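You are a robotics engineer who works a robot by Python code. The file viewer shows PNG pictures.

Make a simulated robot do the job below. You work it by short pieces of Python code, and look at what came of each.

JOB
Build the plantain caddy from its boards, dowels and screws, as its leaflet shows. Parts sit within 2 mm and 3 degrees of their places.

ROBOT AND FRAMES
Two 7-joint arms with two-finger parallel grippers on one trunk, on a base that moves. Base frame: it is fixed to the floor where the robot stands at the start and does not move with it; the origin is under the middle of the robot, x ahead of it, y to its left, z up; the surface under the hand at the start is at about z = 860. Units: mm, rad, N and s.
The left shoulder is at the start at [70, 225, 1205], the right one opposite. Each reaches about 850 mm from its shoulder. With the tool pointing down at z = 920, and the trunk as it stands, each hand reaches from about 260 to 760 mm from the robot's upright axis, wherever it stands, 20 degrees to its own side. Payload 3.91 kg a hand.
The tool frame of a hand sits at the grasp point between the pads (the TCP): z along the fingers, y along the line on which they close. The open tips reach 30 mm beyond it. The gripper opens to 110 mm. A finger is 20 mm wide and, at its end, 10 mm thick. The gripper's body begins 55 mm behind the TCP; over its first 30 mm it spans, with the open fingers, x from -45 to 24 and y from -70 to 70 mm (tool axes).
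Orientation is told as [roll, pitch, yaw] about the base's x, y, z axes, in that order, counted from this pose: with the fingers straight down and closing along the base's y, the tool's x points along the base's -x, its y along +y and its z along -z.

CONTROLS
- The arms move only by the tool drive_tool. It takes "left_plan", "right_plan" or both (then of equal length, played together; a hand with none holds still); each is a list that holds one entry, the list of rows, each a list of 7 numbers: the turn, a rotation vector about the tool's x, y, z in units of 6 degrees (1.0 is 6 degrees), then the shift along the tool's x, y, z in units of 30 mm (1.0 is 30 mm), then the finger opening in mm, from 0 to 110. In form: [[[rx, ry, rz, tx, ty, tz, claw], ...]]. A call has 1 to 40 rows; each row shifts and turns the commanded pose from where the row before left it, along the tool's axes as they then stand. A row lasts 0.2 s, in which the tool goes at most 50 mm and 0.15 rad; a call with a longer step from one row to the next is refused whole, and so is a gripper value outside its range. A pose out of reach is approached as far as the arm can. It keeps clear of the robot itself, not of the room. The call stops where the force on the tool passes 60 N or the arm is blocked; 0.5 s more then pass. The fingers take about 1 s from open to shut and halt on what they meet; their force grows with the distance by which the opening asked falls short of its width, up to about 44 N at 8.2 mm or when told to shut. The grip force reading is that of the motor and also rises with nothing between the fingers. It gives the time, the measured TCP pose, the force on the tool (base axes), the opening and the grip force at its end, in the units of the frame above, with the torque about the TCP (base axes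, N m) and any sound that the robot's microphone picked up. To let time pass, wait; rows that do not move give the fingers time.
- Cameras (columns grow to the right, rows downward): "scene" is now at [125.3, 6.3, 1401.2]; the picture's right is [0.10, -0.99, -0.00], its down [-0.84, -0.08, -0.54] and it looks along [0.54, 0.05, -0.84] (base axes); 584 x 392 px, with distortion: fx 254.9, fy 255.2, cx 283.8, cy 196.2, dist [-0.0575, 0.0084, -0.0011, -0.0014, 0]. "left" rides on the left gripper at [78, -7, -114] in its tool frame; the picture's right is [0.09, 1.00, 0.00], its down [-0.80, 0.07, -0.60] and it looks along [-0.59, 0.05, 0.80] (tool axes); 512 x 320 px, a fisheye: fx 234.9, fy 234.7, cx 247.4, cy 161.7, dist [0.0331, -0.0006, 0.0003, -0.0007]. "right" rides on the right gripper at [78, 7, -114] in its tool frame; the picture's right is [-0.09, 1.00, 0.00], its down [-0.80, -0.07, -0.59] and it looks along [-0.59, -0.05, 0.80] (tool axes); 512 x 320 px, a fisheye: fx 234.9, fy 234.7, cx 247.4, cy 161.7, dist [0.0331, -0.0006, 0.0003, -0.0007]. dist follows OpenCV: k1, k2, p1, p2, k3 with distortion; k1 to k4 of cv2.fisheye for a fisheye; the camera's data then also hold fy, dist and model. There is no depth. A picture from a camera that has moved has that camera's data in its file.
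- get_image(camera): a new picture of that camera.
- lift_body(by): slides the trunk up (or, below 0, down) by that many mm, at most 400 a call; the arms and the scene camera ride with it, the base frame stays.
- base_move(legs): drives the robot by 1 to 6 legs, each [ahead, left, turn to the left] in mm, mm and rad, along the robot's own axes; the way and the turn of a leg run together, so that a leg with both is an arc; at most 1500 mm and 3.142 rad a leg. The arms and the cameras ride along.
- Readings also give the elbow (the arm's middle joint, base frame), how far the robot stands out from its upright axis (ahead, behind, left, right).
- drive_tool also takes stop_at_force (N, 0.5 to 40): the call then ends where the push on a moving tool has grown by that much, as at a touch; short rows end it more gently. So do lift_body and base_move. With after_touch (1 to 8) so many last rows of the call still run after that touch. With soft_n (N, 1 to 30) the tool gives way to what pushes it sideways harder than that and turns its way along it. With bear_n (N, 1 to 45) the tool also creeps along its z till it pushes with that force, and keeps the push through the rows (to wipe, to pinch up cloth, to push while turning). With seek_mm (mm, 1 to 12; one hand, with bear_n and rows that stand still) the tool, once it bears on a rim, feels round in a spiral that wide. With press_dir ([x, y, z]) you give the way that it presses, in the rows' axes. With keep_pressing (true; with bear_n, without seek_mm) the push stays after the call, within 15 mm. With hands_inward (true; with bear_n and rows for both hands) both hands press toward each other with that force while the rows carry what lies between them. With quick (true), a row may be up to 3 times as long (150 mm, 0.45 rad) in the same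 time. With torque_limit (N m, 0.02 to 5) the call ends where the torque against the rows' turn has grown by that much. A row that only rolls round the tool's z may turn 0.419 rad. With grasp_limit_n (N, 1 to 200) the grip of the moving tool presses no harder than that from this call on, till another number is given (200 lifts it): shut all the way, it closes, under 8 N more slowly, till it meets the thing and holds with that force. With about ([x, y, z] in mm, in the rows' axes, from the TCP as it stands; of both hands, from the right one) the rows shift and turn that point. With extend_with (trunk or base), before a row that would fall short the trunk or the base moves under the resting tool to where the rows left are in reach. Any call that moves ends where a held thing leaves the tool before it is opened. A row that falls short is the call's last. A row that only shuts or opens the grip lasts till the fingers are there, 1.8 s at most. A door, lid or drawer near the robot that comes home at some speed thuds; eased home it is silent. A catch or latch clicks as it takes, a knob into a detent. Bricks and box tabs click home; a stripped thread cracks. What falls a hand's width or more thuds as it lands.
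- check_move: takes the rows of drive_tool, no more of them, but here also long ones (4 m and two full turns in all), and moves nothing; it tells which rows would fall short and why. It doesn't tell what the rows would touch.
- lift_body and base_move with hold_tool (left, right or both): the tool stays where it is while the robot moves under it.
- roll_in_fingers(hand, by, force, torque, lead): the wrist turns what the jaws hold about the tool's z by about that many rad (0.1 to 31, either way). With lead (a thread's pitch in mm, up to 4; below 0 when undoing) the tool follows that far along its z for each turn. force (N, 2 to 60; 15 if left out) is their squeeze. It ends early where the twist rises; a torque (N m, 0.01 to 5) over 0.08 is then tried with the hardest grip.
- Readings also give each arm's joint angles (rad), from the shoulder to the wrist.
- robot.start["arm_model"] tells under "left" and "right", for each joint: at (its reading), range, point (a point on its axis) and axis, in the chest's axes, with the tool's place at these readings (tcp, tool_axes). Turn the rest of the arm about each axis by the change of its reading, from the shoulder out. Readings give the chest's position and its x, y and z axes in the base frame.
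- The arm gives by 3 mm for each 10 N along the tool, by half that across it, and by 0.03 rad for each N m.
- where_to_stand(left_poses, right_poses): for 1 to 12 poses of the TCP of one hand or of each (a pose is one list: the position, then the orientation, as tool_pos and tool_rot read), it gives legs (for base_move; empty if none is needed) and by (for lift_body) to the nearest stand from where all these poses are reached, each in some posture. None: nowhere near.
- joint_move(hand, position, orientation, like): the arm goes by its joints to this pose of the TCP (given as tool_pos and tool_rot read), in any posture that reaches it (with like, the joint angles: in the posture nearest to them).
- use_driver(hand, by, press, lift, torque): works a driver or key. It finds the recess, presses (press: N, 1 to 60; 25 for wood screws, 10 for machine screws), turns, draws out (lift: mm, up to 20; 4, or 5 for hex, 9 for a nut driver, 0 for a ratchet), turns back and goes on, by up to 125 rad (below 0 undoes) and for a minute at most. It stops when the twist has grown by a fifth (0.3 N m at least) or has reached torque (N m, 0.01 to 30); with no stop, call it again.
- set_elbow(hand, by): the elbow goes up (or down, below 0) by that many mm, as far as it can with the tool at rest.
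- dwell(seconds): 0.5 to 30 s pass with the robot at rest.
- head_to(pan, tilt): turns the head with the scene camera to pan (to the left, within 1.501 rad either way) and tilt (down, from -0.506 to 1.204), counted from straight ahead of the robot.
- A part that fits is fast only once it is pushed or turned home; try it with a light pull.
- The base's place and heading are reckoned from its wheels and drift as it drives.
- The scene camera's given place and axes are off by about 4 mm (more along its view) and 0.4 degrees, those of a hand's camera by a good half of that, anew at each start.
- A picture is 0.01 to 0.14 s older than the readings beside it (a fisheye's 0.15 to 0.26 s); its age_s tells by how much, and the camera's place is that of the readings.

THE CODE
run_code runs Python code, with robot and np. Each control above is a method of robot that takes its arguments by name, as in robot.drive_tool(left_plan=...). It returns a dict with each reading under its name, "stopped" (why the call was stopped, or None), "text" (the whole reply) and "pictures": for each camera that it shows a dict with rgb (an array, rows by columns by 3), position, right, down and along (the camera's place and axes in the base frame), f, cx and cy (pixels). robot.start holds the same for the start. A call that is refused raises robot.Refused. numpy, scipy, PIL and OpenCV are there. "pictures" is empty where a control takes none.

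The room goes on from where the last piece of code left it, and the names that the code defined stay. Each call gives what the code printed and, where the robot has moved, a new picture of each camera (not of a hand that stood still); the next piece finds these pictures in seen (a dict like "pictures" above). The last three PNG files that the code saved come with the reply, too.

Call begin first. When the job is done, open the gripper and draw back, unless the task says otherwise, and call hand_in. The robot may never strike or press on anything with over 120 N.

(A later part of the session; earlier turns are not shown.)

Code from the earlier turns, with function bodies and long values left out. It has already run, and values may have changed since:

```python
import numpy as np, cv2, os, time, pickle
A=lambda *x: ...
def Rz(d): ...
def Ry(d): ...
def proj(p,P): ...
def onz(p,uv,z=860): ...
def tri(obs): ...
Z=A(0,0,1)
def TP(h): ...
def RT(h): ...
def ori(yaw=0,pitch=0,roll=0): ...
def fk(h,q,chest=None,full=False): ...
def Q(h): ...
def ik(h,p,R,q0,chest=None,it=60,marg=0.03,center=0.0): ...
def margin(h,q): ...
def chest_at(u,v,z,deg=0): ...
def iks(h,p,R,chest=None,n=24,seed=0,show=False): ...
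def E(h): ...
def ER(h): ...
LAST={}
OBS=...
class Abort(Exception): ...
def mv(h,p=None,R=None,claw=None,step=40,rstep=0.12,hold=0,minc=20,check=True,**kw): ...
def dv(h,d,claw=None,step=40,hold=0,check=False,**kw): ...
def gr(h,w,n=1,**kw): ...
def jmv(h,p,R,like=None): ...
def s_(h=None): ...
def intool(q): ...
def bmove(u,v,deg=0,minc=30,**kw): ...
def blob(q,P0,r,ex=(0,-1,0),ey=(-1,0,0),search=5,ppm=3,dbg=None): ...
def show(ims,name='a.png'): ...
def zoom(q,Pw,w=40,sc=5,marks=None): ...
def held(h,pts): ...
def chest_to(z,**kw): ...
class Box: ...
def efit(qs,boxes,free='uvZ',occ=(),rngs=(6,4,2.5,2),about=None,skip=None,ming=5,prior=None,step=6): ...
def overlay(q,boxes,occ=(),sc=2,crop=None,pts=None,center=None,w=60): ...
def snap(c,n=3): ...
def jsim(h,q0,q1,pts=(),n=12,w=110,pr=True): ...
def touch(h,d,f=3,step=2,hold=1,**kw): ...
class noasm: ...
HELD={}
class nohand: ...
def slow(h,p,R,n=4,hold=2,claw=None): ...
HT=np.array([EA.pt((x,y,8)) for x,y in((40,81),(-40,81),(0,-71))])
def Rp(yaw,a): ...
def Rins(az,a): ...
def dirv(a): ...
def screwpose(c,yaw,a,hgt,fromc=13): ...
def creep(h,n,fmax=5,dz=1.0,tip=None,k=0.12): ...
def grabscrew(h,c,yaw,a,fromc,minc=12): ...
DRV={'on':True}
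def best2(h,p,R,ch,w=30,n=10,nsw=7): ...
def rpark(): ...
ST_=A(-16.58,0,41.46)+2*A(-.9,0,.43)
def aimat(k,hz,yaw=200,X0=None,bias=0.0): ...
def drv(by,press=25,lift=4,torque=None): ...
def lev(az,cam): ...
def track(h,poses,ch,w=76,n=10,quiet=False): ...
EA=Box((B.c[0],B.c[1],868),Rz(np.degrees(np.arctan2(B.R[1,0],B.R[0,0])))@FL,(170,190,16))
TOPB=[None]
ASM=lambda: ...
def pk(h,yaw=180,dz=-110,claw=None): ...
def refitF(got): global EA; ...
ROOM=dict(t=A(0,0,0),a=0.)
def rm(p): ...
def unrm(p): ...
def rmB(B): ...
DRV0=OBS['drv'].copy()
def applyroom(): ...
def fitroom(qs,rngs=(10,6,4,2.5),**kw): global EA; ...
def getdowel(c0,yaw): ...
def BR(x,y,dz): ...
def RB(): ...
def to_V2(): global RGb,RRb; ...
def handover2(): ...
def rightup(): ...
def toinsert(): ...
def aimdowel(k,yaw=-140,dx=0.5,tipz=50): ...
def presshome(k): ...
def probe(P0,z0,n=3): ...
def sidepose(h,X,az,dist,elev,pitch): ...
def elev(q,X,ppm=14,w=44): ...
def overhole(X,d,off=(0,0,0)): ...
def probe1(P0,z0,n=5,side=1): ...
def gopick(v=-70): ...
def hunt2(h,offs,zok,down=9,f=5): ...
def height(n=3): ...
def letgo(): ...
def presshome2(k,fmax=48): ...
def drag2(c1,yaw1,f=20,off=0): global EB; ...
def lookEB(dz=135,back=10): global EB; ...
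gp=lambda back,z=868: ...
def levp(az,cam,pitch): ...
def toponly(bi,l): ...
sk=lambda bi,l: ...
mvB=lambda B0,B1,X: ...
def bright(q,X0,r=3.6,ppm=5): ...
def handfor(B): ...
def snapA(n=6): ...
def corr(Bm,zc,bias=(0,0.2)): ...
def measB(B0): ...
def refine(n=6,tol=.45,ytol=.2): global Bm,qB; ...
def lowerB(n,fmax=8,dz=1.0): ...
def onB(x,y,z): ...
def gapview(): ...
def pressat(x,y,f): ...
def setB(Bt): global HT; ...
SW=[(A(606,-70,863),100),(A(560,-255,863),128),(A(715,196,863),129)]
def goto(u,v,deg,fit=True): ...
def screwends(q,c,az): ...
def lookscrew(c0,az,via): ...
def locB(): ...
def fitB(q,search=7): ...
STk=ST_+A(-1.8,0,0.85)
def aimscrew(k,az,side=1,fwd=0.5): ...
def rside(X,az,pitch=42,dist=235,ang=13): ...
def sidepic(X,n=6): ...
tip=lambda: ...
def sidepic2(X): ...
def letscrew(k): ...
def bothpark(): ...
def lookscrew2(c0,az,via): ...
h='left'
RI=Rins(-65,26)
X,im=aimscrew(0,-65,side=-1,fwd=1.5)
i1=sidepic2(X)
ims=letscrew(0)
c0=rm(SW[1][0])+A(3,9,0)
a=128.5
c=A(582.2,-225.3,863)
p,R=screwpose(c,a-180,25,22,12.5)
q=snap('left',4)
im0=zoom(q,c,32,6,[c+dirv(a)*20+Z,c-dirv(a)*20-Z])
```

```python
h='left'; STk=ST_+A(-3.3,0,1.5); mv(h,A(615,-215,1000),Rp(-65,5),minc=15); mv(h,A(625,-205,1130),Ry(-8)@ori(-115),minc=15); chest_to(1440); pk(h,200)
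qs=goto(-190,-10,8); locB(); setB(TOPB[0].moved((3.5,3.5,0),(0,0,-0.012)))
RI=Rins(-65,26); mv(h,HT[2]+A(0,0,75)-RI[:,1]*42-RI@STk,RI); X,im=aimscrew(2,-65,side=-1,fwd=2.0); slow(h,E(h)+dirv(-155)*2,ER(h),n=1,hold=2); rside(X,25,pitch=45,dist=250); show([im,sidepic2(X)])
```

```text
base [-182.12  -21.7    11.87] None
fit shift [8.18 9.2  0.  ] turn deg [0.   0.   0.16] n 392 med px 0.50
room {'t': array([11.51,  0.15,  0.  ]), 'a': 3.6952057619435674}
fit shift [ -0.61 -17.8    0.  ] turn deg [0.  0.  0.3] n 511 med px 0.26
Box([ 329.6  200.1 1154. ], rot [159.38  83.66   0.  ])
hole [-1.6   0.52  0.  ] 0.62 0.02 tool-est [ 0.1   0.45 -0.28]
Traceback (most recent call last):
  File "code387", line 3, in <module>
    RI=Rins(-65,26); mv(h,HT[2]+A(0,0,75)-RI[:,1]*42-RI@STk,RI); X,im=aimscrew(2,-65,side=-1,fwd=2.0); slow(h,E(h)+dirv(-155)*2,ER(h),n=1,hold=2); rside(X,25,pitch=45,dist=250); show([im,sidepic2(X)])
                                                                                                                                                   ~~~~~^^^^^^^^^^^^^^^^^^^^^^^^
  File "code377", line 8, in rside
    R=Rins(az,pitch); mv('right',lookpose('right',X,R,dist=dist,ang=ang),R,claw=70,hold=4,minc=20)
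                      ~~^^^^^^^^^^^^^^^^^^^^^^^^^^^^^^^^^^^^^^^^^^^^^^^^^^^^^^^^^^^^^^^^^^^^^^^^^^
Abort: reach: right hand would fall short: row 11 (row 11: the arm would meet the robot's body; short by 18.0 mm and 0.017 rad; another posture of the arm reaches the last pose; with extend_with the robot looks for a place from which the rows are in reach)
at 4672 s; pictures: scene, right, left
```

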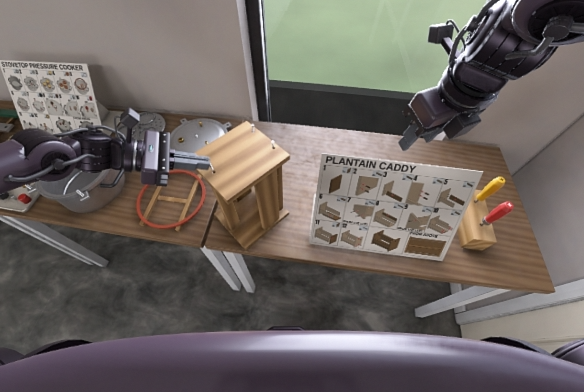

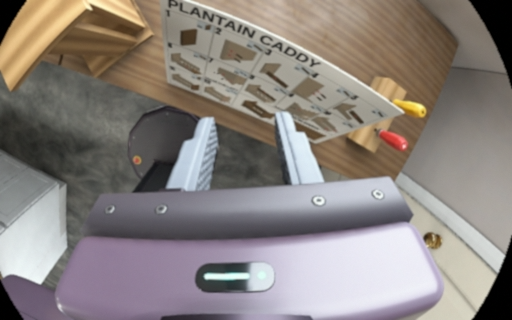

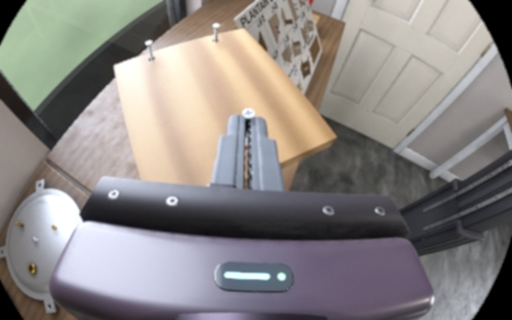

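```python
for az in (48,60,75):
    try: rside(X,az,pitch=42,dist=240); break
    except Abort as e: print(az,str(e)[:100])
print(az); show([sidepic2(X),zoom(snap('scene',5),X,14,15)])
```

```text
48
hole by right [-0.2 -3.9  0. ] tip [ 272.9  243.4 1168.5]
at 4675 s; pictures: scene, right, a.png
```

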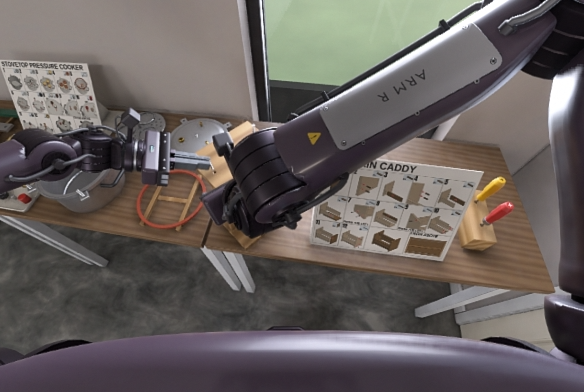

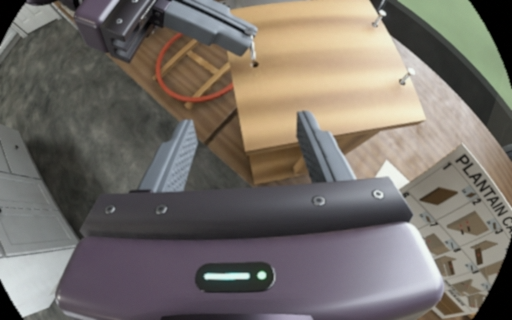

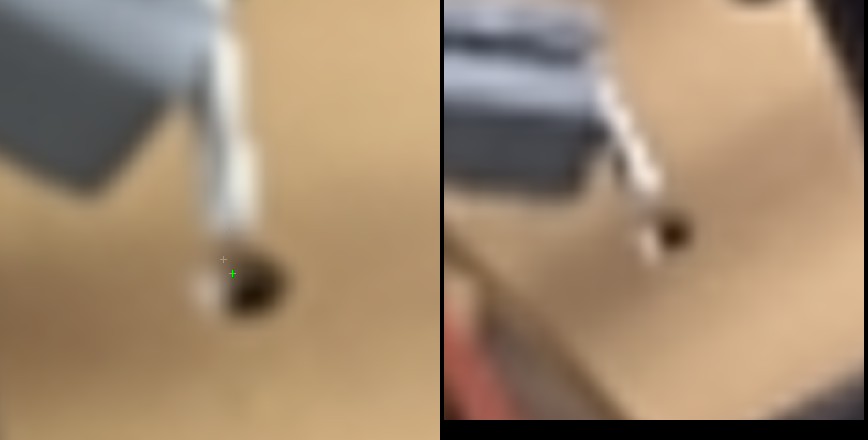

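```python
creep(h,17,3.5,tip=STk,k=.25); i1=sidepic2(X); z=(TP(h)+RT(h)@STk)[2]; show([i1])
```

```text
1167.4 [-0.2  0.7  0.4]; 1165.5 [-0.4  0.3 -0.8]; 1164.6 [-0.7 -0.6  0.5]; 1163.1 [-0.3  0.1  0.4]; 1163.2 [0.7 0.3 0.8]; 1161.2 [ 0.6 -0.6  0.4]; 1161.2 [-0.2  0.3  0.6]; 1161.2 [-0.3 -0.6  0. ]; 1159.1 [0.4 0.2 0. ]; 1157.8 [ 0.4 -0.8  0.8]; 1157.0 [-0.   0.2  0.7]; 1155.4 [0.3 0.2 0.3]; 1155.0 [ 1.2 -0.   2.1]; 1153.7 [ 0.5 -0.7  1.5]; 1152.8 [-0.1 -0.8  1.3]; 1152.7 [1.4 0.2 0.3]; 1151.4 [ 0.8 -1.3  1. ]; 
hole by right [-1.5  3.7  0. ] tip [ 272.9  243.4 1151.4]
at 4691 s; pictures: scene, left, a.png
```

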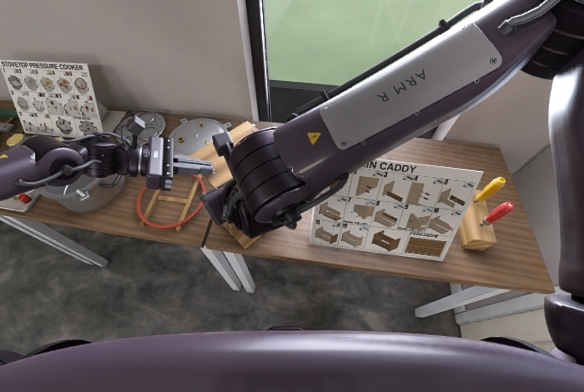

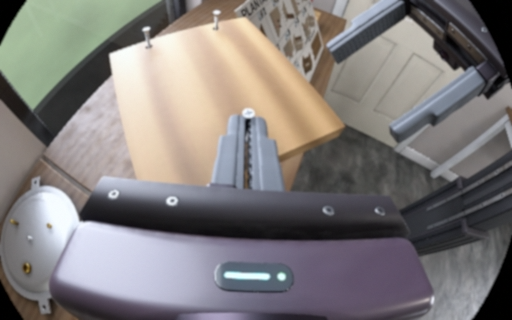

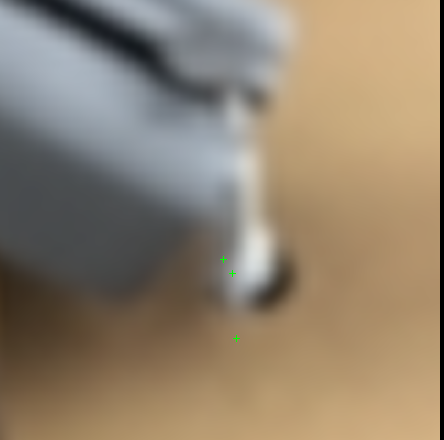

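```python
creep(h,1,3,tip=STk,k=.25); ims=letscrew(2)
bothpark(); EAN=Box(unrm(EA.c),Rz(-ROOM['a'])@EA.R,EA.h*2)
qs=goto(60,-345,-22); chest_to(1380)
HB=rm((455,-562,930)); R=Rz(ROOM['a'])@ori(180); mv('right',HB+A(10,0,290),R,claw=60); mv('right',HB+A(5,0,205),R,hold=4,minc=15); s_('right')
q=snap('right',5); X,con,ro=blob(q,HB,4.5,search=14); print(X,con,ro); show(ims+[zoom(q,HB+A(0,0,60),55,4,[HB,HB+A(0,0,126)])])
```

```text
1151.6 [-0.7  0.1  0.2]; 
base [ 103.14 -350.33  -17.69] None
fit shift [-7.9  -9.48  0.  ] turn deg [ 0.    0.   -0.23] n 377 med px 0.34
room {'t': array([ 4.45, -7.64,  0.  ]), 'a': 3.469777813001328}
R [ 497.2 -540.2 1136.2] rpy [   0.3   -0.1 -176.5] F [ 0.3  0.1 -0.1] M [-0.02 -0.   -0.04] w 59.8 g 0.1 q [ 2.05  0.35 -2.05  1.89 -1.15  0.33 -0.43] (42, 'drv/fing')
[ 483.72 -540.84  930.  ] 0.2664470223957292 0.07472784944041352
at 4714 s; pictures: scene, right, left, a.png
```

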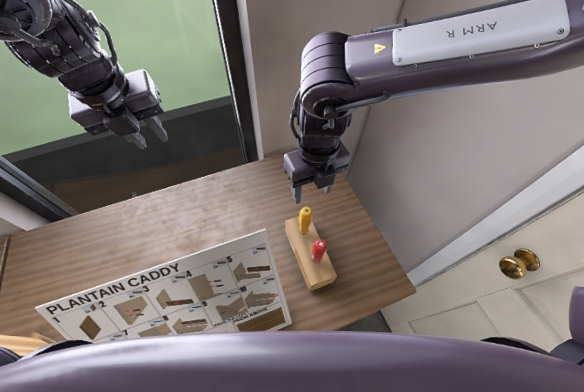

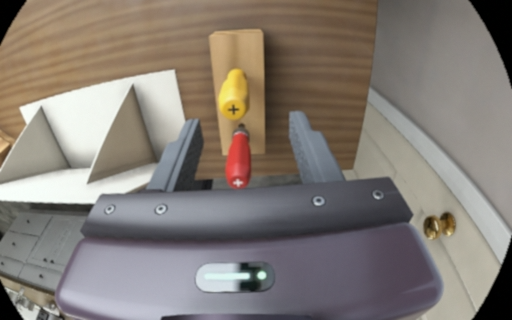

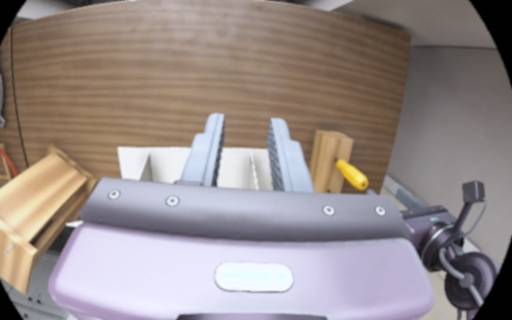

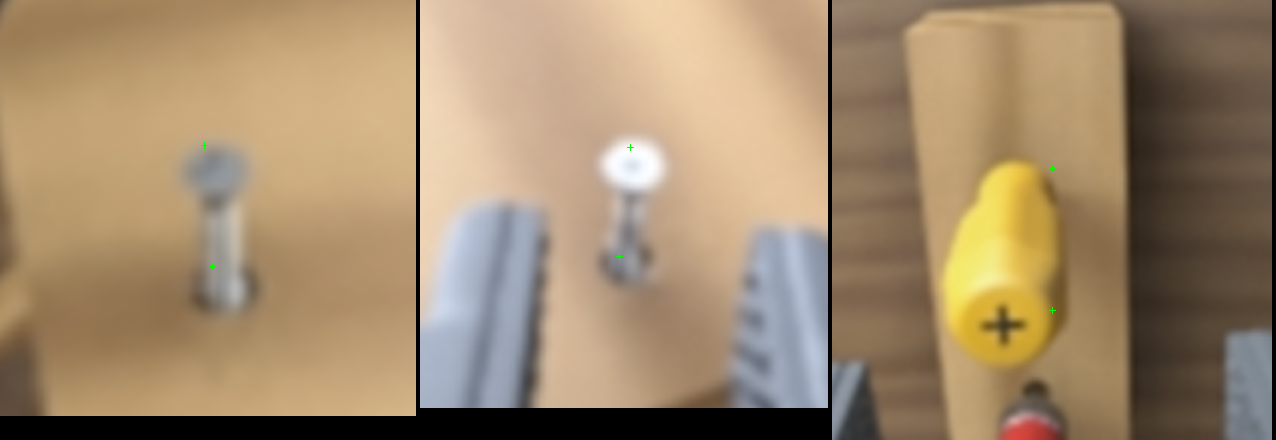

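```python
def crosspos(q,X0):
    uv=proj(q,X0)[0]; sc=6; w=9; M=np.array([[sc,0,w*sc-uv[0]*sc],[0,sc,w*sc-uv[1]*sc]]); im=cv2.warpAffine(q['rgb'],M,(2*w*sc,2*w*sc),flags=cv2.INTER_CUBIC).astype(np.float32); g=im[...,0]
    yy,xx=np.mgrid[:g.shape[0],:g.shape[0]]; c=A(w*sc,w*sc)
    for it in range(6):
        m=np.hypot(xx-c[0],yy-c[1])<7.5*sc; bg=np.percentile(g[m],75); wt=np.clip(1-g/bg-.15,0,1)*m; c=A((wt*xx).sum(),(wt*yy).sum())/wt.sum()
    return uv+(c-w*sc)/sc
uv0=proj(q,HB+A(0,0,60))[0]+(A(171,325)-220)/4; X1=onz(q,uv0,1056)[0]; uv1=crosspos(q,X1); X1=onz(q,uv1,1056)[0]; print(X1); q1=q
mv('right',A(X1[0]+10,X1[1]+70,1125),R,claw=90,hold=4,minc=15); q2=snap('right',5); uv2=crosspos(q2,X1); Xt,e=tri([(q1,uv1),(q2,uv2)]); print(Xt,e,onz(q2,uv2,1056))
show([zoom(q2,X1-A(0,0,70),60,5,[X1,A(X1[0],X1[1],930)])])
```

```text
[ 489.36 -530.15 1056.  ]
[ 492.83 -530.7  1068.42] [2.21, 2.24] [[ 484.44 -535.66 1056.  ]]
at 4716 s; pictures: scene, right, a.png
```

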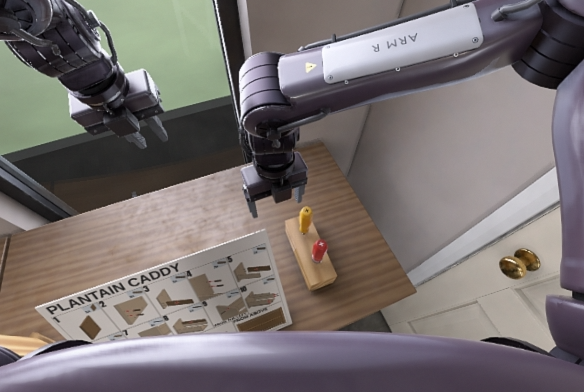

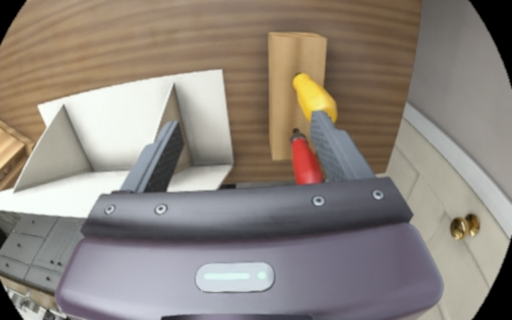

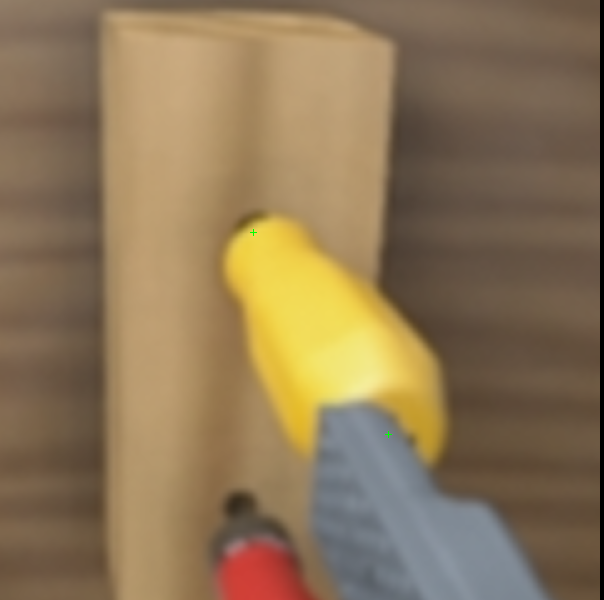

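```python
h='right'; OBS['drv']=OBS['drv'][:-80]; print(len(DRV0))
mv(h,A(X1[0],X1[1],1110),R,claw=50,hold=4,minc=10); q=snap(h,5); X2=onz(q,crosspos(q,X1),1056)[0]; d=X2-q['tool'][0]; print(X2,d)
mv(h,E(h)+A(d[0],d[1],-95),R,step=15,hold=3,minc=10); s=touch(h,(0,0,-22),3,1); print(bool(s),TP(h)); 
if not s: raise Abort('no palm touch')
gr(h,0,3,grasp_limit_n=200); s_(h); show([zoom(intool(snap(h,4)),(0,0,60),60,4,[(0,0,z) for z in(30,60)])])
```

```text
874
[ 488.41 -528.74 1056.  ] [ -0.4    2.15 -52.96]
True [ 489.77 -530.54 1001.6 ]
R [ 489.7 -528.5 1002.2] rpy [   0.1    0.  -176.4] F [0.5 0.4 1.9] M [ 0.01 -0.   -0.01] w 26.8 g 43.9 q [ 1.77  0.24 -2.19  1.77 -0.97  0.07 -0.45] (23, 'drv/body')
at 4725 s; pictures: scene, right, a.png
```

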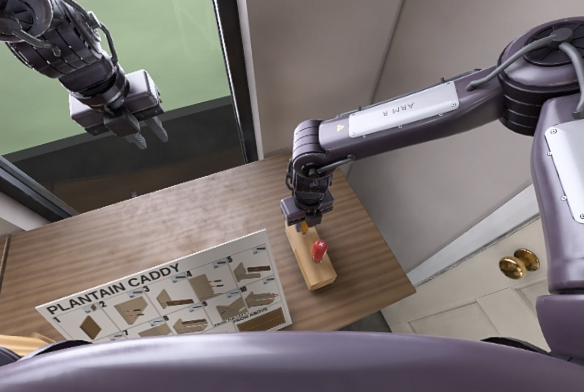

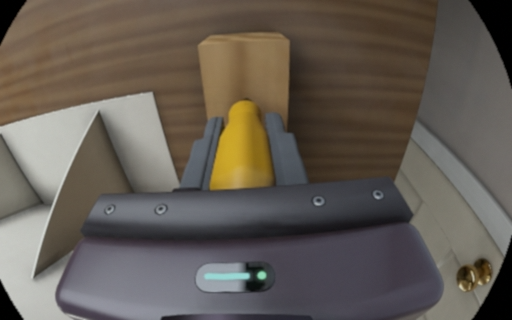

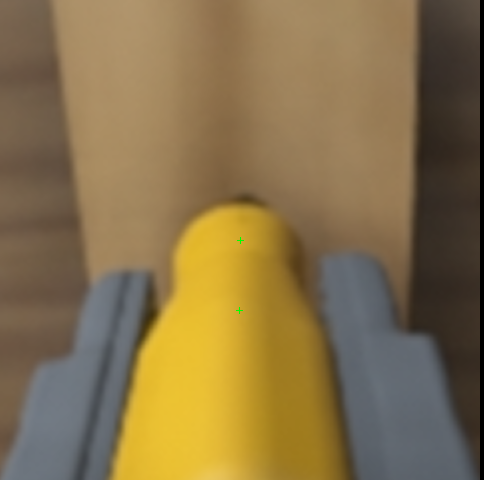

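```python
PDRV=unrm(TP(h)); creep(h,10,99,dz=-8,k=.25); dv(h,(0,0,70),step=20,hold=4); DRV['on']=True; HELD['right']=Box((0,0,40),np.eye(3),(30,30,190)); DRV1=DRV0[:-80].copy(); DRVF=DRV0.copy(); DRV0=DRV1; applyroom()
s_(h); q=snap(h,6); qi=intool(q)
mv('left',held('right',(0,0,110))+A(0,215,170),Rins(-90,30),claw=80,hold=4); ql=snap('left',6)
show([zoom(qi,(0,0,125),22,10,[(x,0,136.3) for x in(-4,0,4)]),zoom(ql,held('right',(0,0,100)),55,4.5,held('right',[(0,0,z) for z in(60,100,136.3)]+[(10,0,30),(-10,0,30)]))])
```

```text
1008.8 [-1.2 -0.4 -1. ]; 1017.5 [ 0.1 -1.3  0. ]; 1023.6 [ 1.5 -0.6 -0.5]; 1032.6 [-0.   0.6 -0.8]; 1040.9 [ 0.2  0.  -1.1]; 1048.4 [ 1.1  1.  -1.1]; 1057.2 [ 0.4 -0.1 -0.4]; 1064.8 [ 0.   1.3 -0.2]; 1072.7 [ 0.5  0.2 -0.6]; 1080.7 [-0.4 -0.5 -1.4]; 
R [ 489.2 -529.7 1151.2] rpy [   0.1   -0.2 -176.5] F [-0.4  0.5 -0.4] M [ 0.02 -0.01  0.01] w 26.7 g 44.2 q [ 2.06  0.35 -2.    1.92 -1.18  0.35 -0.4 ] (66, 'drv/driver')
Traceback (most recent call last):
  File "code393", line 4, in <module>
    show([zoom(qi,(0,0,125),22,10,[(x,0,136.3) for x in(-4,0,4)]),zoom(ql,held('right',(0,0,100)),55,4.5,held('right',[(0,0,z) for z in(60,100,136.3)]+[(10,0,30),(-10,0,30)]))])
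                                                                  ~~~~^^^^^^^^^^^^^^^^^^^^^^^^^^^^^^^^^^^^^^^^^^^^^^^^^^^^^^^^^^^^^^^^^^^^^^^^^^^^^^^^^^^^^^^^^^^^^^^^^^^^^^^^^
cv2.error: OpenCV(4.12.0) :-1: error: (-5:Bad argument) in function 'warpAffine'
> Overload resolution failed:
>  - Can't parse 'dsize'. Sequence item with index 0 has a wrong type
>  - Can't parse 'dsize'. Sequence item with index 0 has a wrong type
at 4740 s; pictures: scene, right, left
```

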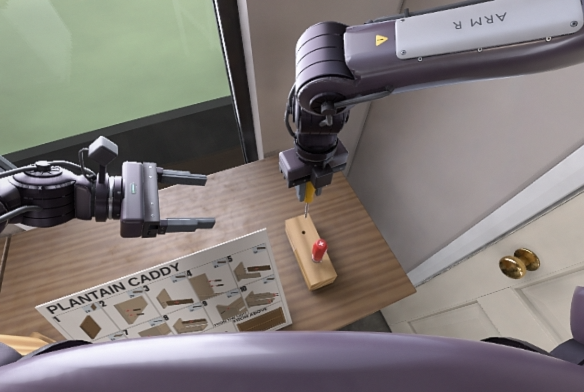

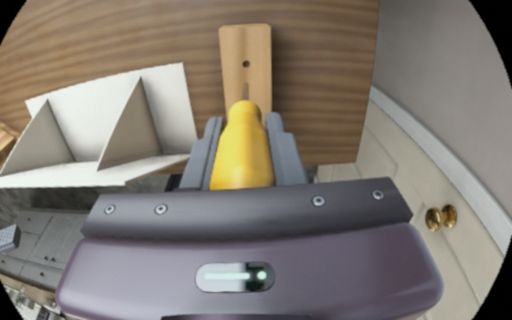

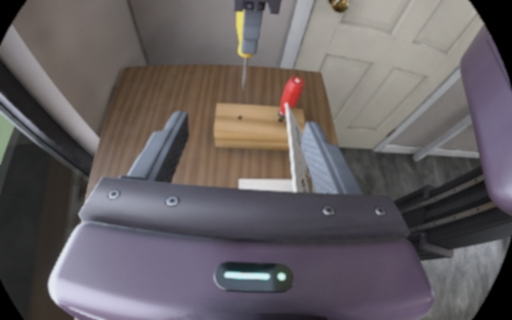

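```python
show([zoom(qi,(0,0,125),22,11,[(x,0,136.3) for x in(-4,0,4)]),zoom(ql,held('right',(0,0,80)),45,6,held('right',[(0,0,z) for z in(60,100,136.3)]+[(10,-20,30),(-10,-20,30)]))])
```

```text
at 4740 s; pictures: a.png
```

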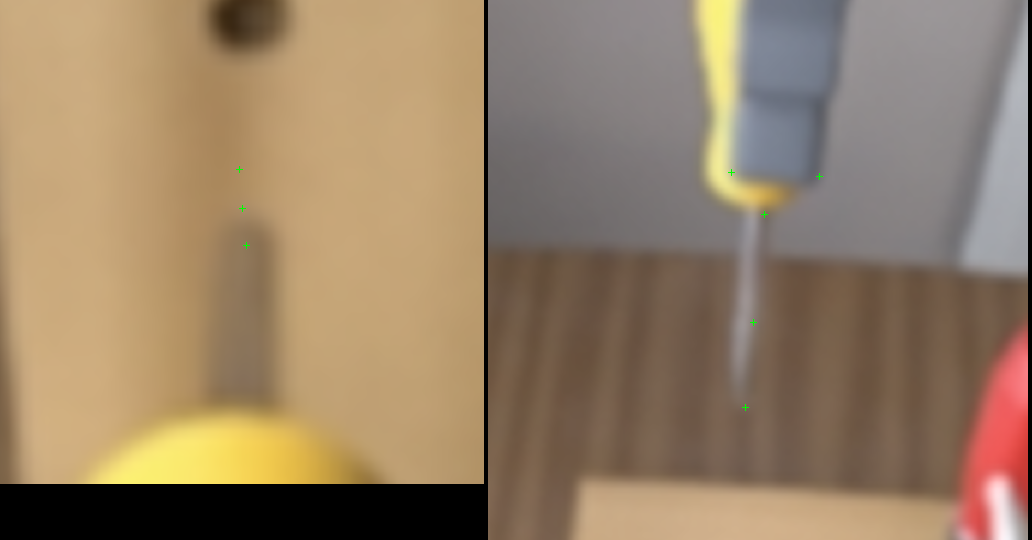

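```python
DTIP=A(1.0,0.3,136.5); pk('left',200,claw=40); mv('right',E('right')+A(0,0,60),None); chest_to(1440); rpark(); s_()
setB(Box(A(*rm(EAN.c)[:2],1154),Rz(ROOM['a'])@EAN.R,TOPB[0].h*2)); azy=np.degrees(np.arctan2(EA.R[1,1],EA.R[0,1]))
def holdpose(z=1085,y=-2,cam=0): p=EA.pt((73,y,0)); return A(p[0],p[1],z),lev(np.degrees(np.arctan2(EA.R[1,1],EA.R[0,1])),cam)
for b in ((-170,250,15),(-230,270,15),(-200,330,5),(-270,300,15)):
    bb=rm((b[0],b[1],0)); ch=chest_at(bb[0],bb[1],1440,b[2]+ROOM['a']); print(b)
    for k in range(3): print('   R',k,best2('right',HT[k]+A(0,0,34+136),ori(200),ch,w=27,n=4))
    for cam in (0,180): print('   L',cam,best2('left',*holdpose(1060,-2,cam),ch,w=30,n=6))
```

```text
L [ 614.  -263.4 1328.8] rpy [   5.   14. -177.] F [-0.1 -0.5 -0.1] M [-0.   -0.04  0.  ] w 39.7 g 0.0 q [ 2.47  0.95 -2.14  2.09 -1.37  0.29 -0.15] (140, 'wall/cam')
R [ 465.  -688.3 1370.6] rpy [ -6.5   4.9 112.1] F [ 0.1  0.3 -1.4] M [ 0.02  0.   -0.04] w 26.7 g 44.1 q [ 2.57  0.76 -2.16  2.   -1.38  0.56  0.41] (71, 'wall/upper')
(-170, 250, 15)
   R 0 [(0.12, (5, 'asm/driver'), [2.3, 0.5, -2.3, 1.4, -1.3, 0.7, -0.8])]
   R 1 [(0.09, (5, 'asm/driver'), [-0.6, 2.5, 0.6, 1.8, -1.2, 0.7, -0.8])]
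   R 2 [(0.2, (5, 'asm/driver'), [2.5, 0.6, -2.1, 2.0, -1.3, 0.7, -0.3])]
   L 0 [(0.64, (0, 'asm/cam'), [0.8, 0.2, -1.8, 1.2, 0.6, 0.1, -2.1])]
   L 180 [(0.65, (0, 'asm/fing'), [0.6, 0.2, -1.5, 1.2, 0.4, 0.2, 0.8])]
(-230, 270, 15)
   R 0 []
   R 1 []
   R 2 [(0.17, (5, 'asm/driver'), [2.4, 0.5, -2.2, 1.8, -1.3, 0.7, -0.5])]
   L 0 [(0.43, (0, 'asm/cam'), [0.8, 0.0, -1.7, 0.9, 0.6, 0.2, -2.1])]
   L 180 [(0.44, (0, 'asm/fing'), [0.7, 0.0, -1.4, 0.9, 0.4, 0.3, 0.8])]
(-200, 330, 5)
   R 0 [(0.12, (5, 'asm/driver'), [2.2, -0.3, 2.4, 1.1, 1.3, 0.8, 0.7])]
   R 1 [(0.09, (5, 'asm/driver'), [2.3, 0.6, -2.4, 1.4, -1.4, 0.7, -1.1])]
   R 2 [(0.2, (5, 'asm/driver'), [2.4, 0.5, -2.2, 1.8, -1.3, 0.7, -0.6])]
   L 0 [(0.57, (0, 'asm/cam'), [0.8, 0.2, -1.7, 1.1, 0.7, -0.0, -2.1])]
   L 180 [(0.58, (0, 'asm/fing'), [0.6, 0.2, -1.5, 1.1, 0.5, 0.1, 0.8])]
(-270, 300, 15)
   R 0 []
   R 1 []
   R 2 [(0.14, (5, 'asm/driver'), [2.4, 0.6, -2.3, 1.6, -1.3, 0.7, -0.7])]
   L 0 [(0.17, (0, 'asm/cam'), [0.8, -0.2, -1.5, 0.5, 0.4, 0.4, -2.1])]
   L 180 [(0.19, (0, 'asm/fing'), [0.7, -0.2, -1.3, 0.5, 0.2, 0.4, 0.7])]
at 4750 s; pictures: scene, right, left
```

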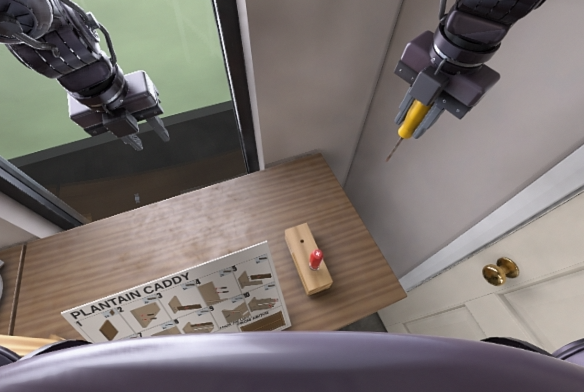

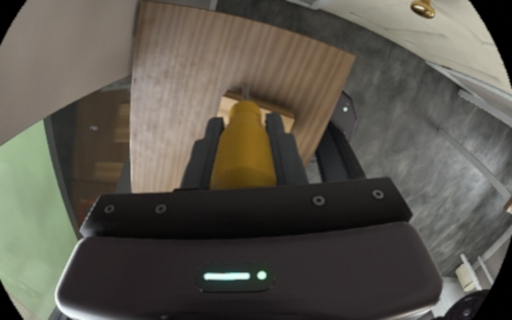

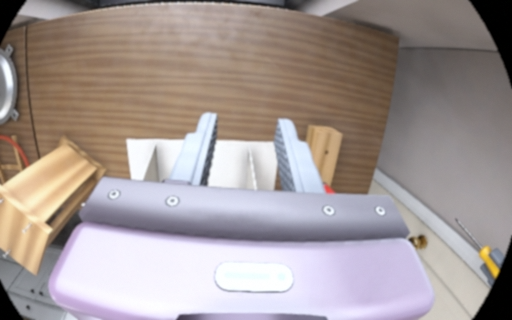

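```python
ch=chest_at(0,0,1440,0); print(fk('right',Q('right'),ch,True)[2][1])
def marg(p,q0=A([2.45,0.6,-2.15,1.9,-1.3,0.7,-0.5])):
    best=-1
    q,e=ik('right',A(p),ori(185),q0,ch,it=60,center=.5)
    return round(float(margin('right',q)),2) if e<2 else -1
for a in (330,370,410,450,490,530): print(a,[marg((a,l,1332)) for l in (-300,-220,-150,-80,0,80)])
```

```text
[  70.49 -224.3  1440.49]
330 [-1, 0.03, 0.17, 0.26, 0.34, 0.38]
370 [-1, 0.06, 0.18, 0.26, 0.33, 0.36]
410 [0.03, 0.09, 0.19, 0.26, 0.32, 0.35]
450 [0.03, 0.11, 0.19, 0.26, 0.31, 0.3]
490 [0.05, 0.13, 0.19, 0.25, 0.29, 0.23]
530 [0.07, 0.13, 0.19, 0.23, 0.26, 0.13]
at 4750 s; pictures: none, as the robot has not moved
```

```python
bb=rm((-88,150,0)); ch=chest_at(bb[0],bb[1],1440,ROOM['a'])
for k in range(3): print('R',k,best2('right',HT[k]+A(0,0,34+136),ori(185),ch,w=27,n=3))
p,R=holdpose(1075,-2,180)
with noasm(): print('L',track('left',[(p-R[:,2]*150+A(0,0,60),R),(p-R[:,2]*150,R),(p,R)],ch,w=36))
b=rm((-150,-200,0)); bmove(b[0],b[1],ROOM['a']); qs=goto(-300,150,0); locB()
p=BR(480,200,-300); R=lev(azy,180); sol=iks('left',p,R,n=10,show=True)
for s in sol[:2]: jsim('left',Q('left'),s[1],w=40)
```

```text
R 0 [(0.28, (5, 'asm/driver'), [2.3, -0.0, -2.1, 1.4, -1.2, 0.8, -0.3])]
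R 1 [(0.28, (5, 'asm/driver'), [2.4, 0.3, -2.1, 1.7, -1.2, 0.7, -0.2])]
R 2 [(0.37, (5, 'asm/driver'), [2.4, 0.0, -1.9, 1.8, -1.1, 0.8, 0.2])]
L [(True, 0.36, (89, 'nb/cam'), [-0.8, 0.1, 0.4, 2.1, -0.9, 0.3, 0.1], [-0.4, 0.2, -0.1, 1.8, -0.6, 0.2, 0.0], [-230.0, 388.0, 1211.0]), (True, 0.36, (89, 'nb/cam'), [0.1, 1.4, -1.5, 2.2, 0.9, 0.3, 0.8], [0.2, 0.9, -1.2, 1.8, 0.5, 0.2, 0.7], [-42.0, 658.0, 1366.0])]
base [-130.17 -216.9     3.85] None
base [-307.83  117.68    3.45] None
fit shift [ 3.22 15.6   0.  ] turn deg [0.   0.   0.38] n 524 med px 0.40
room {'t': array([6.24, 5.08, 0.  ]), 'a': 3.8524977441031734}
fit shift [ 1.   -4.26  0.  ] turn deg [0.   0.   0.59] n 469 med px 0.31
Box([ 328.2  205.  1154. ], rot [159.33  83.74   0.  ])
  m0.62 [-0.34  0.26  0.27  1.89 -0.83  0.22  0.25] elb [-334.  425. 1162.]
  m0.60 [ 0.5   1.26 -1.46  1.91  0.69  0.26  1.02] elb [-214.  631. 1345.]
clear (43, 'asm/fing') lo [  62.   34. 1041.] hi [ 207.  428. 1470.]
clear (17, 'asm/fing') lo [  62.  192. 1041.] hi [ 213.  428. 1470.]
at 4756 s; pictures: scene, right, left
```

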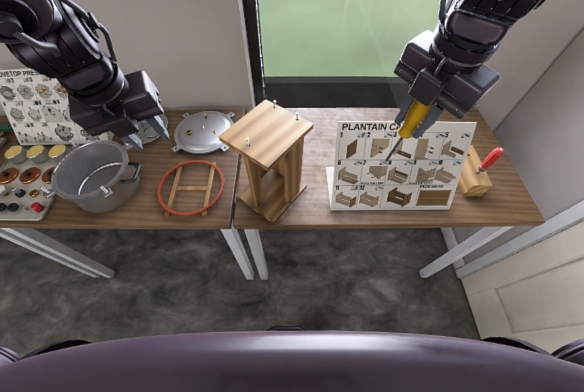

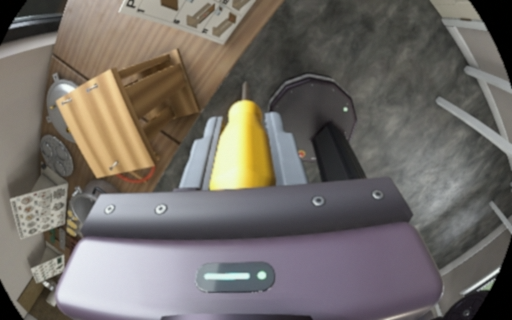

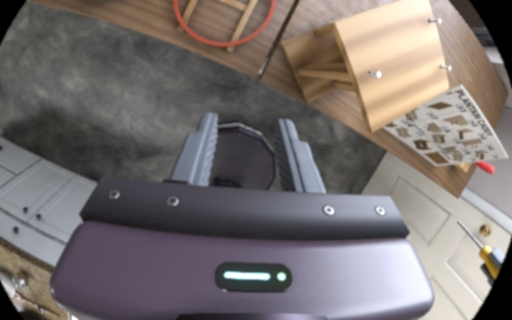

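```python
b=rm((-410,150,0)); bmove(b[0],b[1],ROOM['a'])
p=BR(450,250,-300); R=lev(azy,180); sol=iks('left',p,R,n=10); s=[x for x in sol if x[1][2]<-0.8][0]; print(s[1],jsim('left',Q('left'),s[1],w=40)[0])
r=jmv('left',p,R,like=s[1]); mv('left',BR(330,250,-330),R,claw=36); s_('left')
qs=goto(-88,150,0); locB(); s_(); show([overlay(qs,ASM(),sc=2)])
```

```text
base [-418.8   135.51    3.85] None
clear (119, 'asm/fing') lo [ -84.  227. 1040.] hi [  94.  485. 1473.]
[ 0.42  1.4  -1.46  1.9   0.79  0.39  1.1 ] (119, 'asm/fing')
L [-104.1  406.2 1111.6] rpy [-82.8 -90.   47.2] F [ 0.3 -0.3  0.2] M [-0.01 -0.01 -0.03] w 35.8 g 0.0 q [ 0.12  1.45 -1.57  2.    1.09  0.52  0.94] (348, 'asm/fing')
base [-88.97 145.9    3.62] None
fit shift [ 2.28 -2.26  0.  ] turn deg [ 0.    0.   -0.39] n 489 med px 0.48
room {'t': array([9.98, 5.76, 0.  ]), 'a': 3.4607498435972617}
fit shift [-3.49 -3.28  0.  ] turn deg [0.   0.   0.61] n 407 med px 0.33
Box([ 328.8  204.5 1154. ], rot [159.61  83.22   0.  ])
L [ 220.3  416.8 1111.6] rpy [ 127.8  -89.8 -163.4] F [0.7 0.3 0.1] M [0.03 0.02 0.02] w 35.8 g 0.1 q [ 0.12  1.45 -1.57  2.    1.09  0.52  0.94] (94, 'asm/fing')
R [ 366.8  -34.4 1369.8] rpy [ -6.5   5.  133.5] F [ 0.4  0.6 -0.8] M [-0.01  0.    0.03] w 26.4 g 44.3 q [ 2.57  0.76 -2.16  2.   -1.38  0.56  0.41] (107, 'leaf/driver')
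at 4766 s; pictures: scene, right, left, a.png
```

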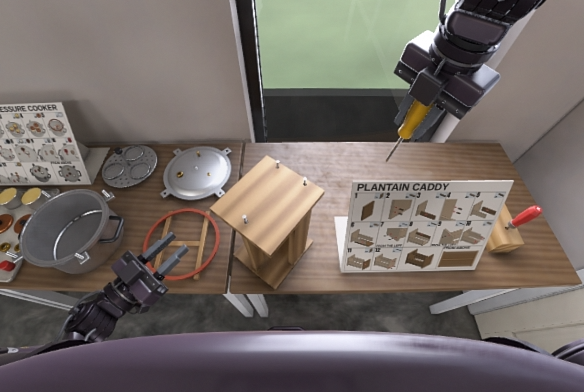

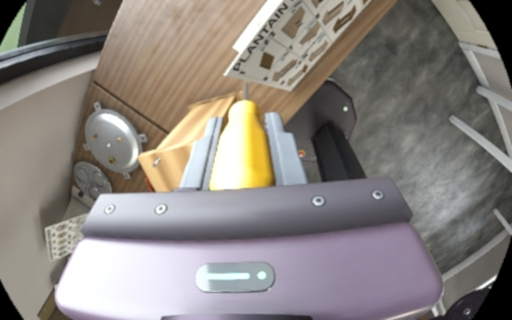

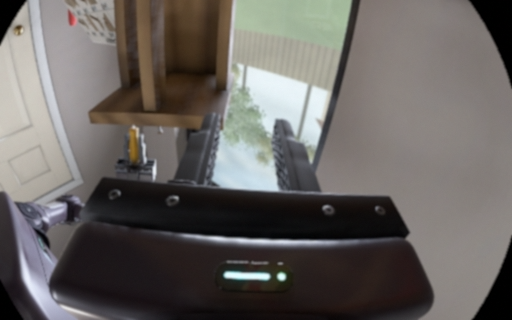

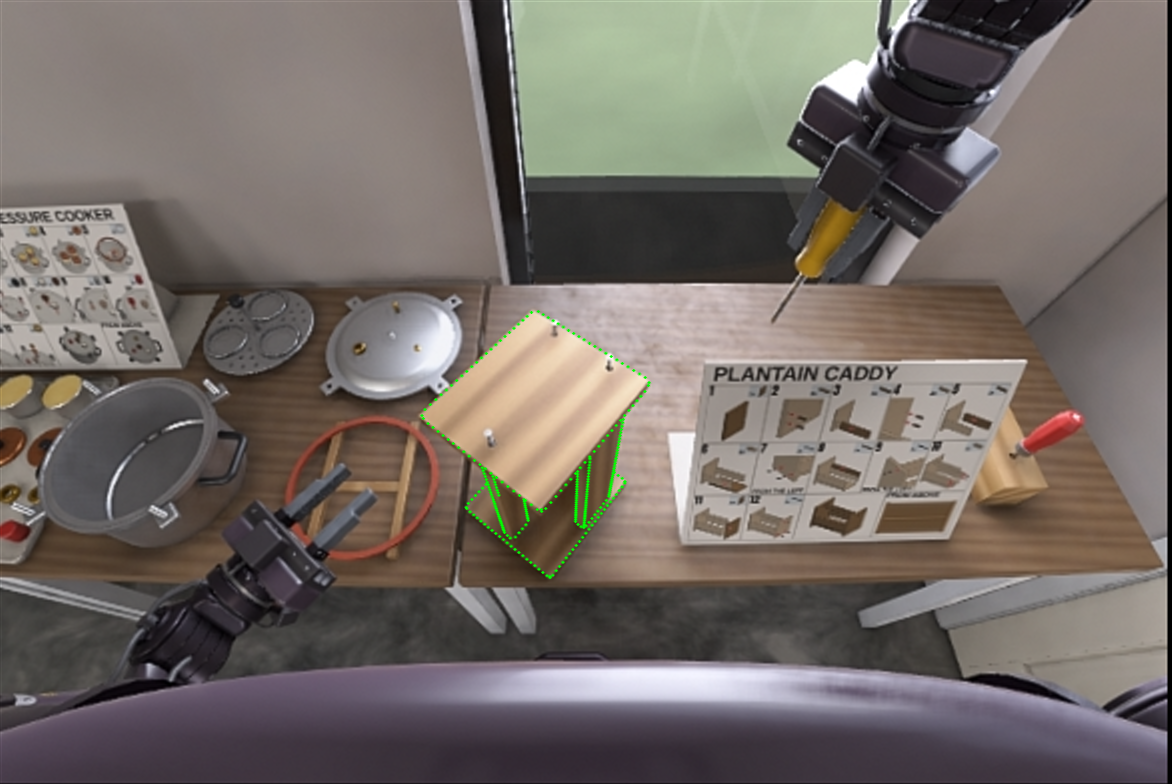

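```python
h='left'; setB(TOPB[0].moved((3.5,3.5,0),(0,0,-0.012))); p,R=holdpose(1070,3,180); mv(h,p-R[:,2]*130,R,hold=2); mv(h,p-R[:,2]*75,R,step=15,hold=4,minc=8)
q=snap(h,5); Bs=efit([q],ASM(),'uvZ',rngs=(5,3,2),prior=.15); setB(Bs[-1]); print(EA.R.T@(q['tool'][0]-EA.c),(q['tool'][0]-E(h)).round(1)); show([overlay(q,Bs,sc=2.4)]); s_(h)
```

```text
fit shift [-0.93 -1.33  0.  ] turn deg [0.   0.   0.74] n 160 med px 0.32
[  75.69  -71.61 -201.67] [-0.3  0.1 -0.1]
L [ 316.   309.9 1069.2] rpy [  94.1  -89.9 -129.8] F [-0.3  0.2  0.9] M [0.03 0.   0.01] w 35.8 g 0.0 q [ 0.26  1.07 -1.46  1.85  0.81  0.29  0.79] (29, 'asm/fing')
at 4770 s; pictures: scene, left, a.png
```

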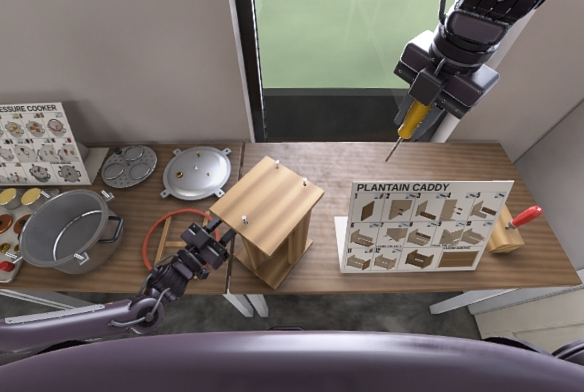

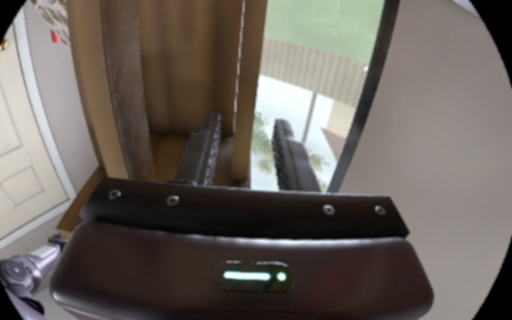

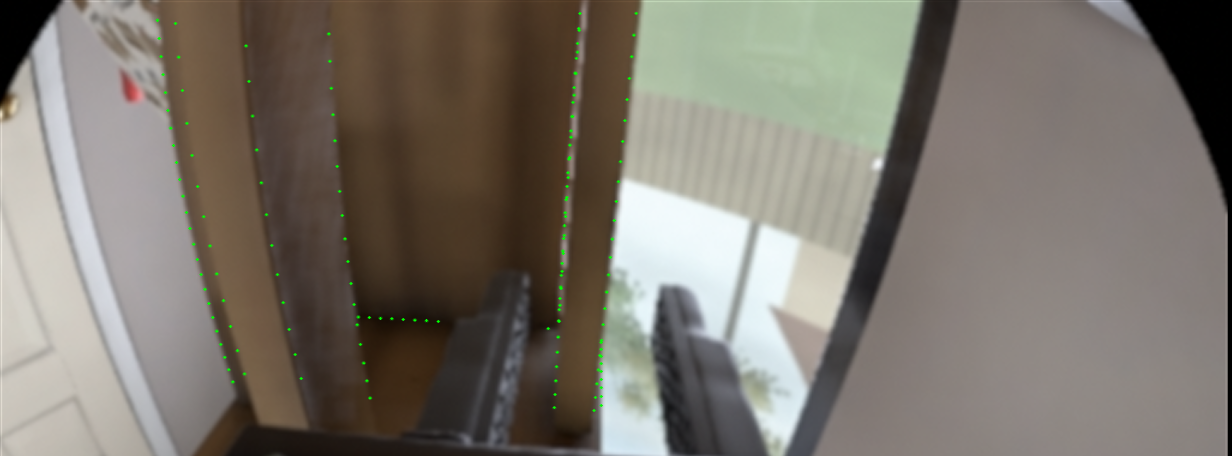

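```python
p,R=holdpose(1070,2,180); slow(h,p-R[:,2]*62,R,n=3,hold=2); s=touch(h,R[:,2]*62,3,2.5,hold=2)
if s: raise Abort('bump')
gr(h,0,2); s_(h)
mv('right',HT[1]+A(0,0,24+45)-ori(190)@DTIP,ori(190),hold=3)
with nohand(): X,im=aimat(1,24,yaw=190)
show([im,zoom(snap('scene',4),HT[1]+A(0,0,24),20,7)]); s_()
```

```text
L [ 377.9  264.1 1070.2] rpy [  9.7 -89.8 -44.7] F [ 1.5  1.  -0.6] M [-0.13 -0.25 -0.08] w 15.7 g 44.1 q [ 0.38  0.9  -1.44  1.75  0.71  0.18  0.8 ] (0, 'asm/fing')
head [ 373.7  128.6 1186. ] [-1.2  1.2  0. ] 0.75
L [ 377.9  264.2 1070.3] rpy [-28.3 -90.   -6.7] F [ 1.7 -1.4  2.5] M [ 0.29  0.37 -0.11] w 15.7 g 43.5 q [ 0.38  0.9  -1.44  1.75  0.71  0.18  0.79] (0, 'asm/fing')
R [ 371.9  127.4 1327.6] rpy [  -0.2    0.  -170. ] F [ 0.1 -0.8 -0.2] M [ 0.04  0.01 -0.05] w 26.4 g 43.7 q [ 2.41  0.25 -2.12  1.75 -1.12  0.73 -0.24] (2, 'asm/driver')
at 4784 s; pictures: scene, right, left, a.png
```

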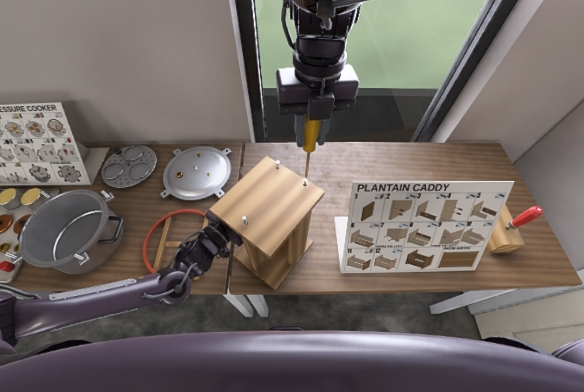

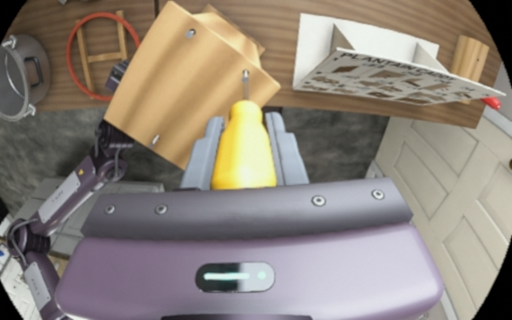

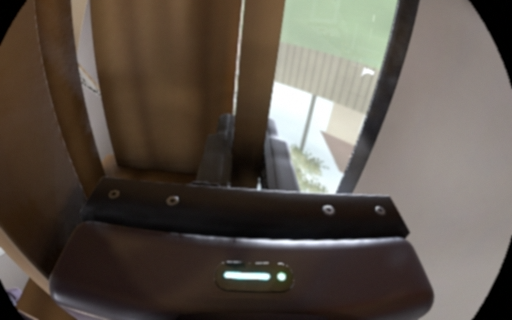

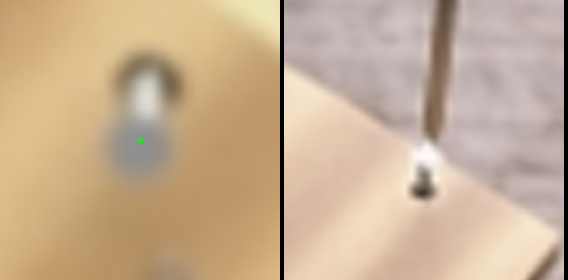

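```python
r=drv(90); show([zoom(snap('scene',3),HT[1]+A(0,0,15),20,8),zoom(snap('right',3),HT[1]+A(0,0,15),24,7)])
```

```text
turned: 9.32 | tip [ 372.6  125.4 1185.3] lean 1.0 w 26.3 | L [ 376.4  265.2 1069.7] [1.  0.6 0.3] [-0.04 -0.1   0.02]
at 4839 s; pictures: scene, right, left, a.png
```

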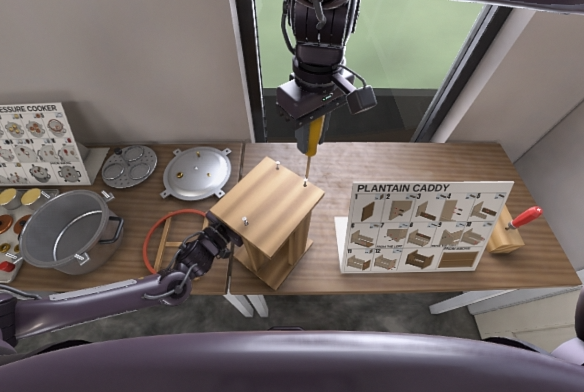

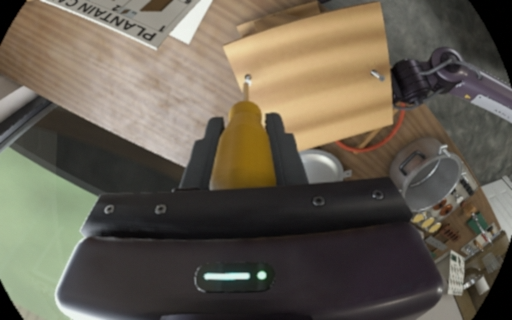

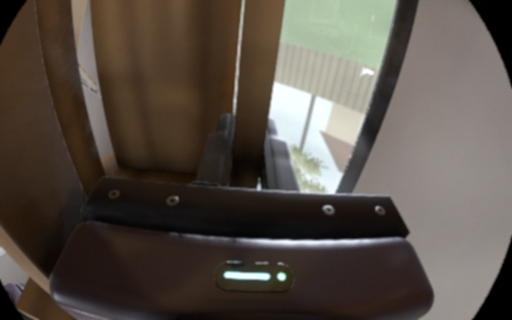

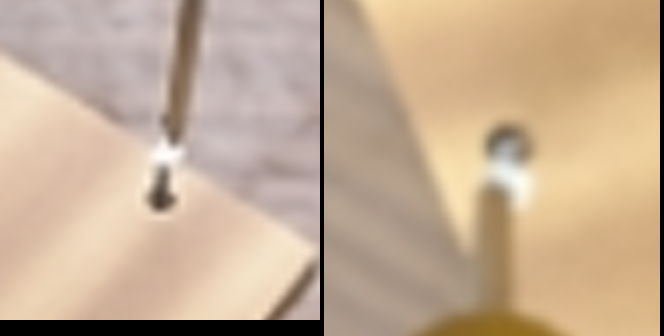

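```python
print(LAST['r']['text'][:1500])
```

```text
clock: 4839.0
left_tool_pos: [294.9, 353.6, 1069.7]
left_tool_rot: [-0.272, -1.57, -0.075]
left_force: [0.8, 0.8, 0.3]
left_moment: [-0.01, -0.11, 0.02]
left_gripper_width: 15.7
left_grasp_force: 43.8
left_joint angles: [0.375, 0.895, -1.44, 1.745, 0.714, 0.178, 0.792]
left_elbow: [-125.6, 586.5, 1253.1]
right_tool_pos: [325.8, 218.3, 1321.8]
right_tool_rot: [-0.015, -0.01, 0.948]
right_force: [0.0, -0.2, -1.0]
right_moment: [0.02, 0.0, 0.02]
right_gripper_width: 26.3
right_grasp_force: 43.9
right_joint angles: [2.128, 0.335, -1.785, 1.703, -1.482, 0.492, 2.278]
right_elbow: [273.7, -69.4, 1590.2]
trunk travel left (down, up): [-937.0, 3.0]
robot x, y, heading: [-123.5, 117.9, 0.325]
stands out: [511.0, 265.0, 519.0, 369.0]
chest position: [-119.8, 120.5, 1441.6]
chest axes: [[0.9485, 0.3168, -0.0039], [-0.3168, 0.9485, -0.0011], [0.0033, 0.0023, 1.0]]
head pan, tilt: [0.0, 1.0]
stops so far: 2, the hardest at 84 N
turned: 9.32
at 4839 s; pictures: none, as the robot has not moved
```

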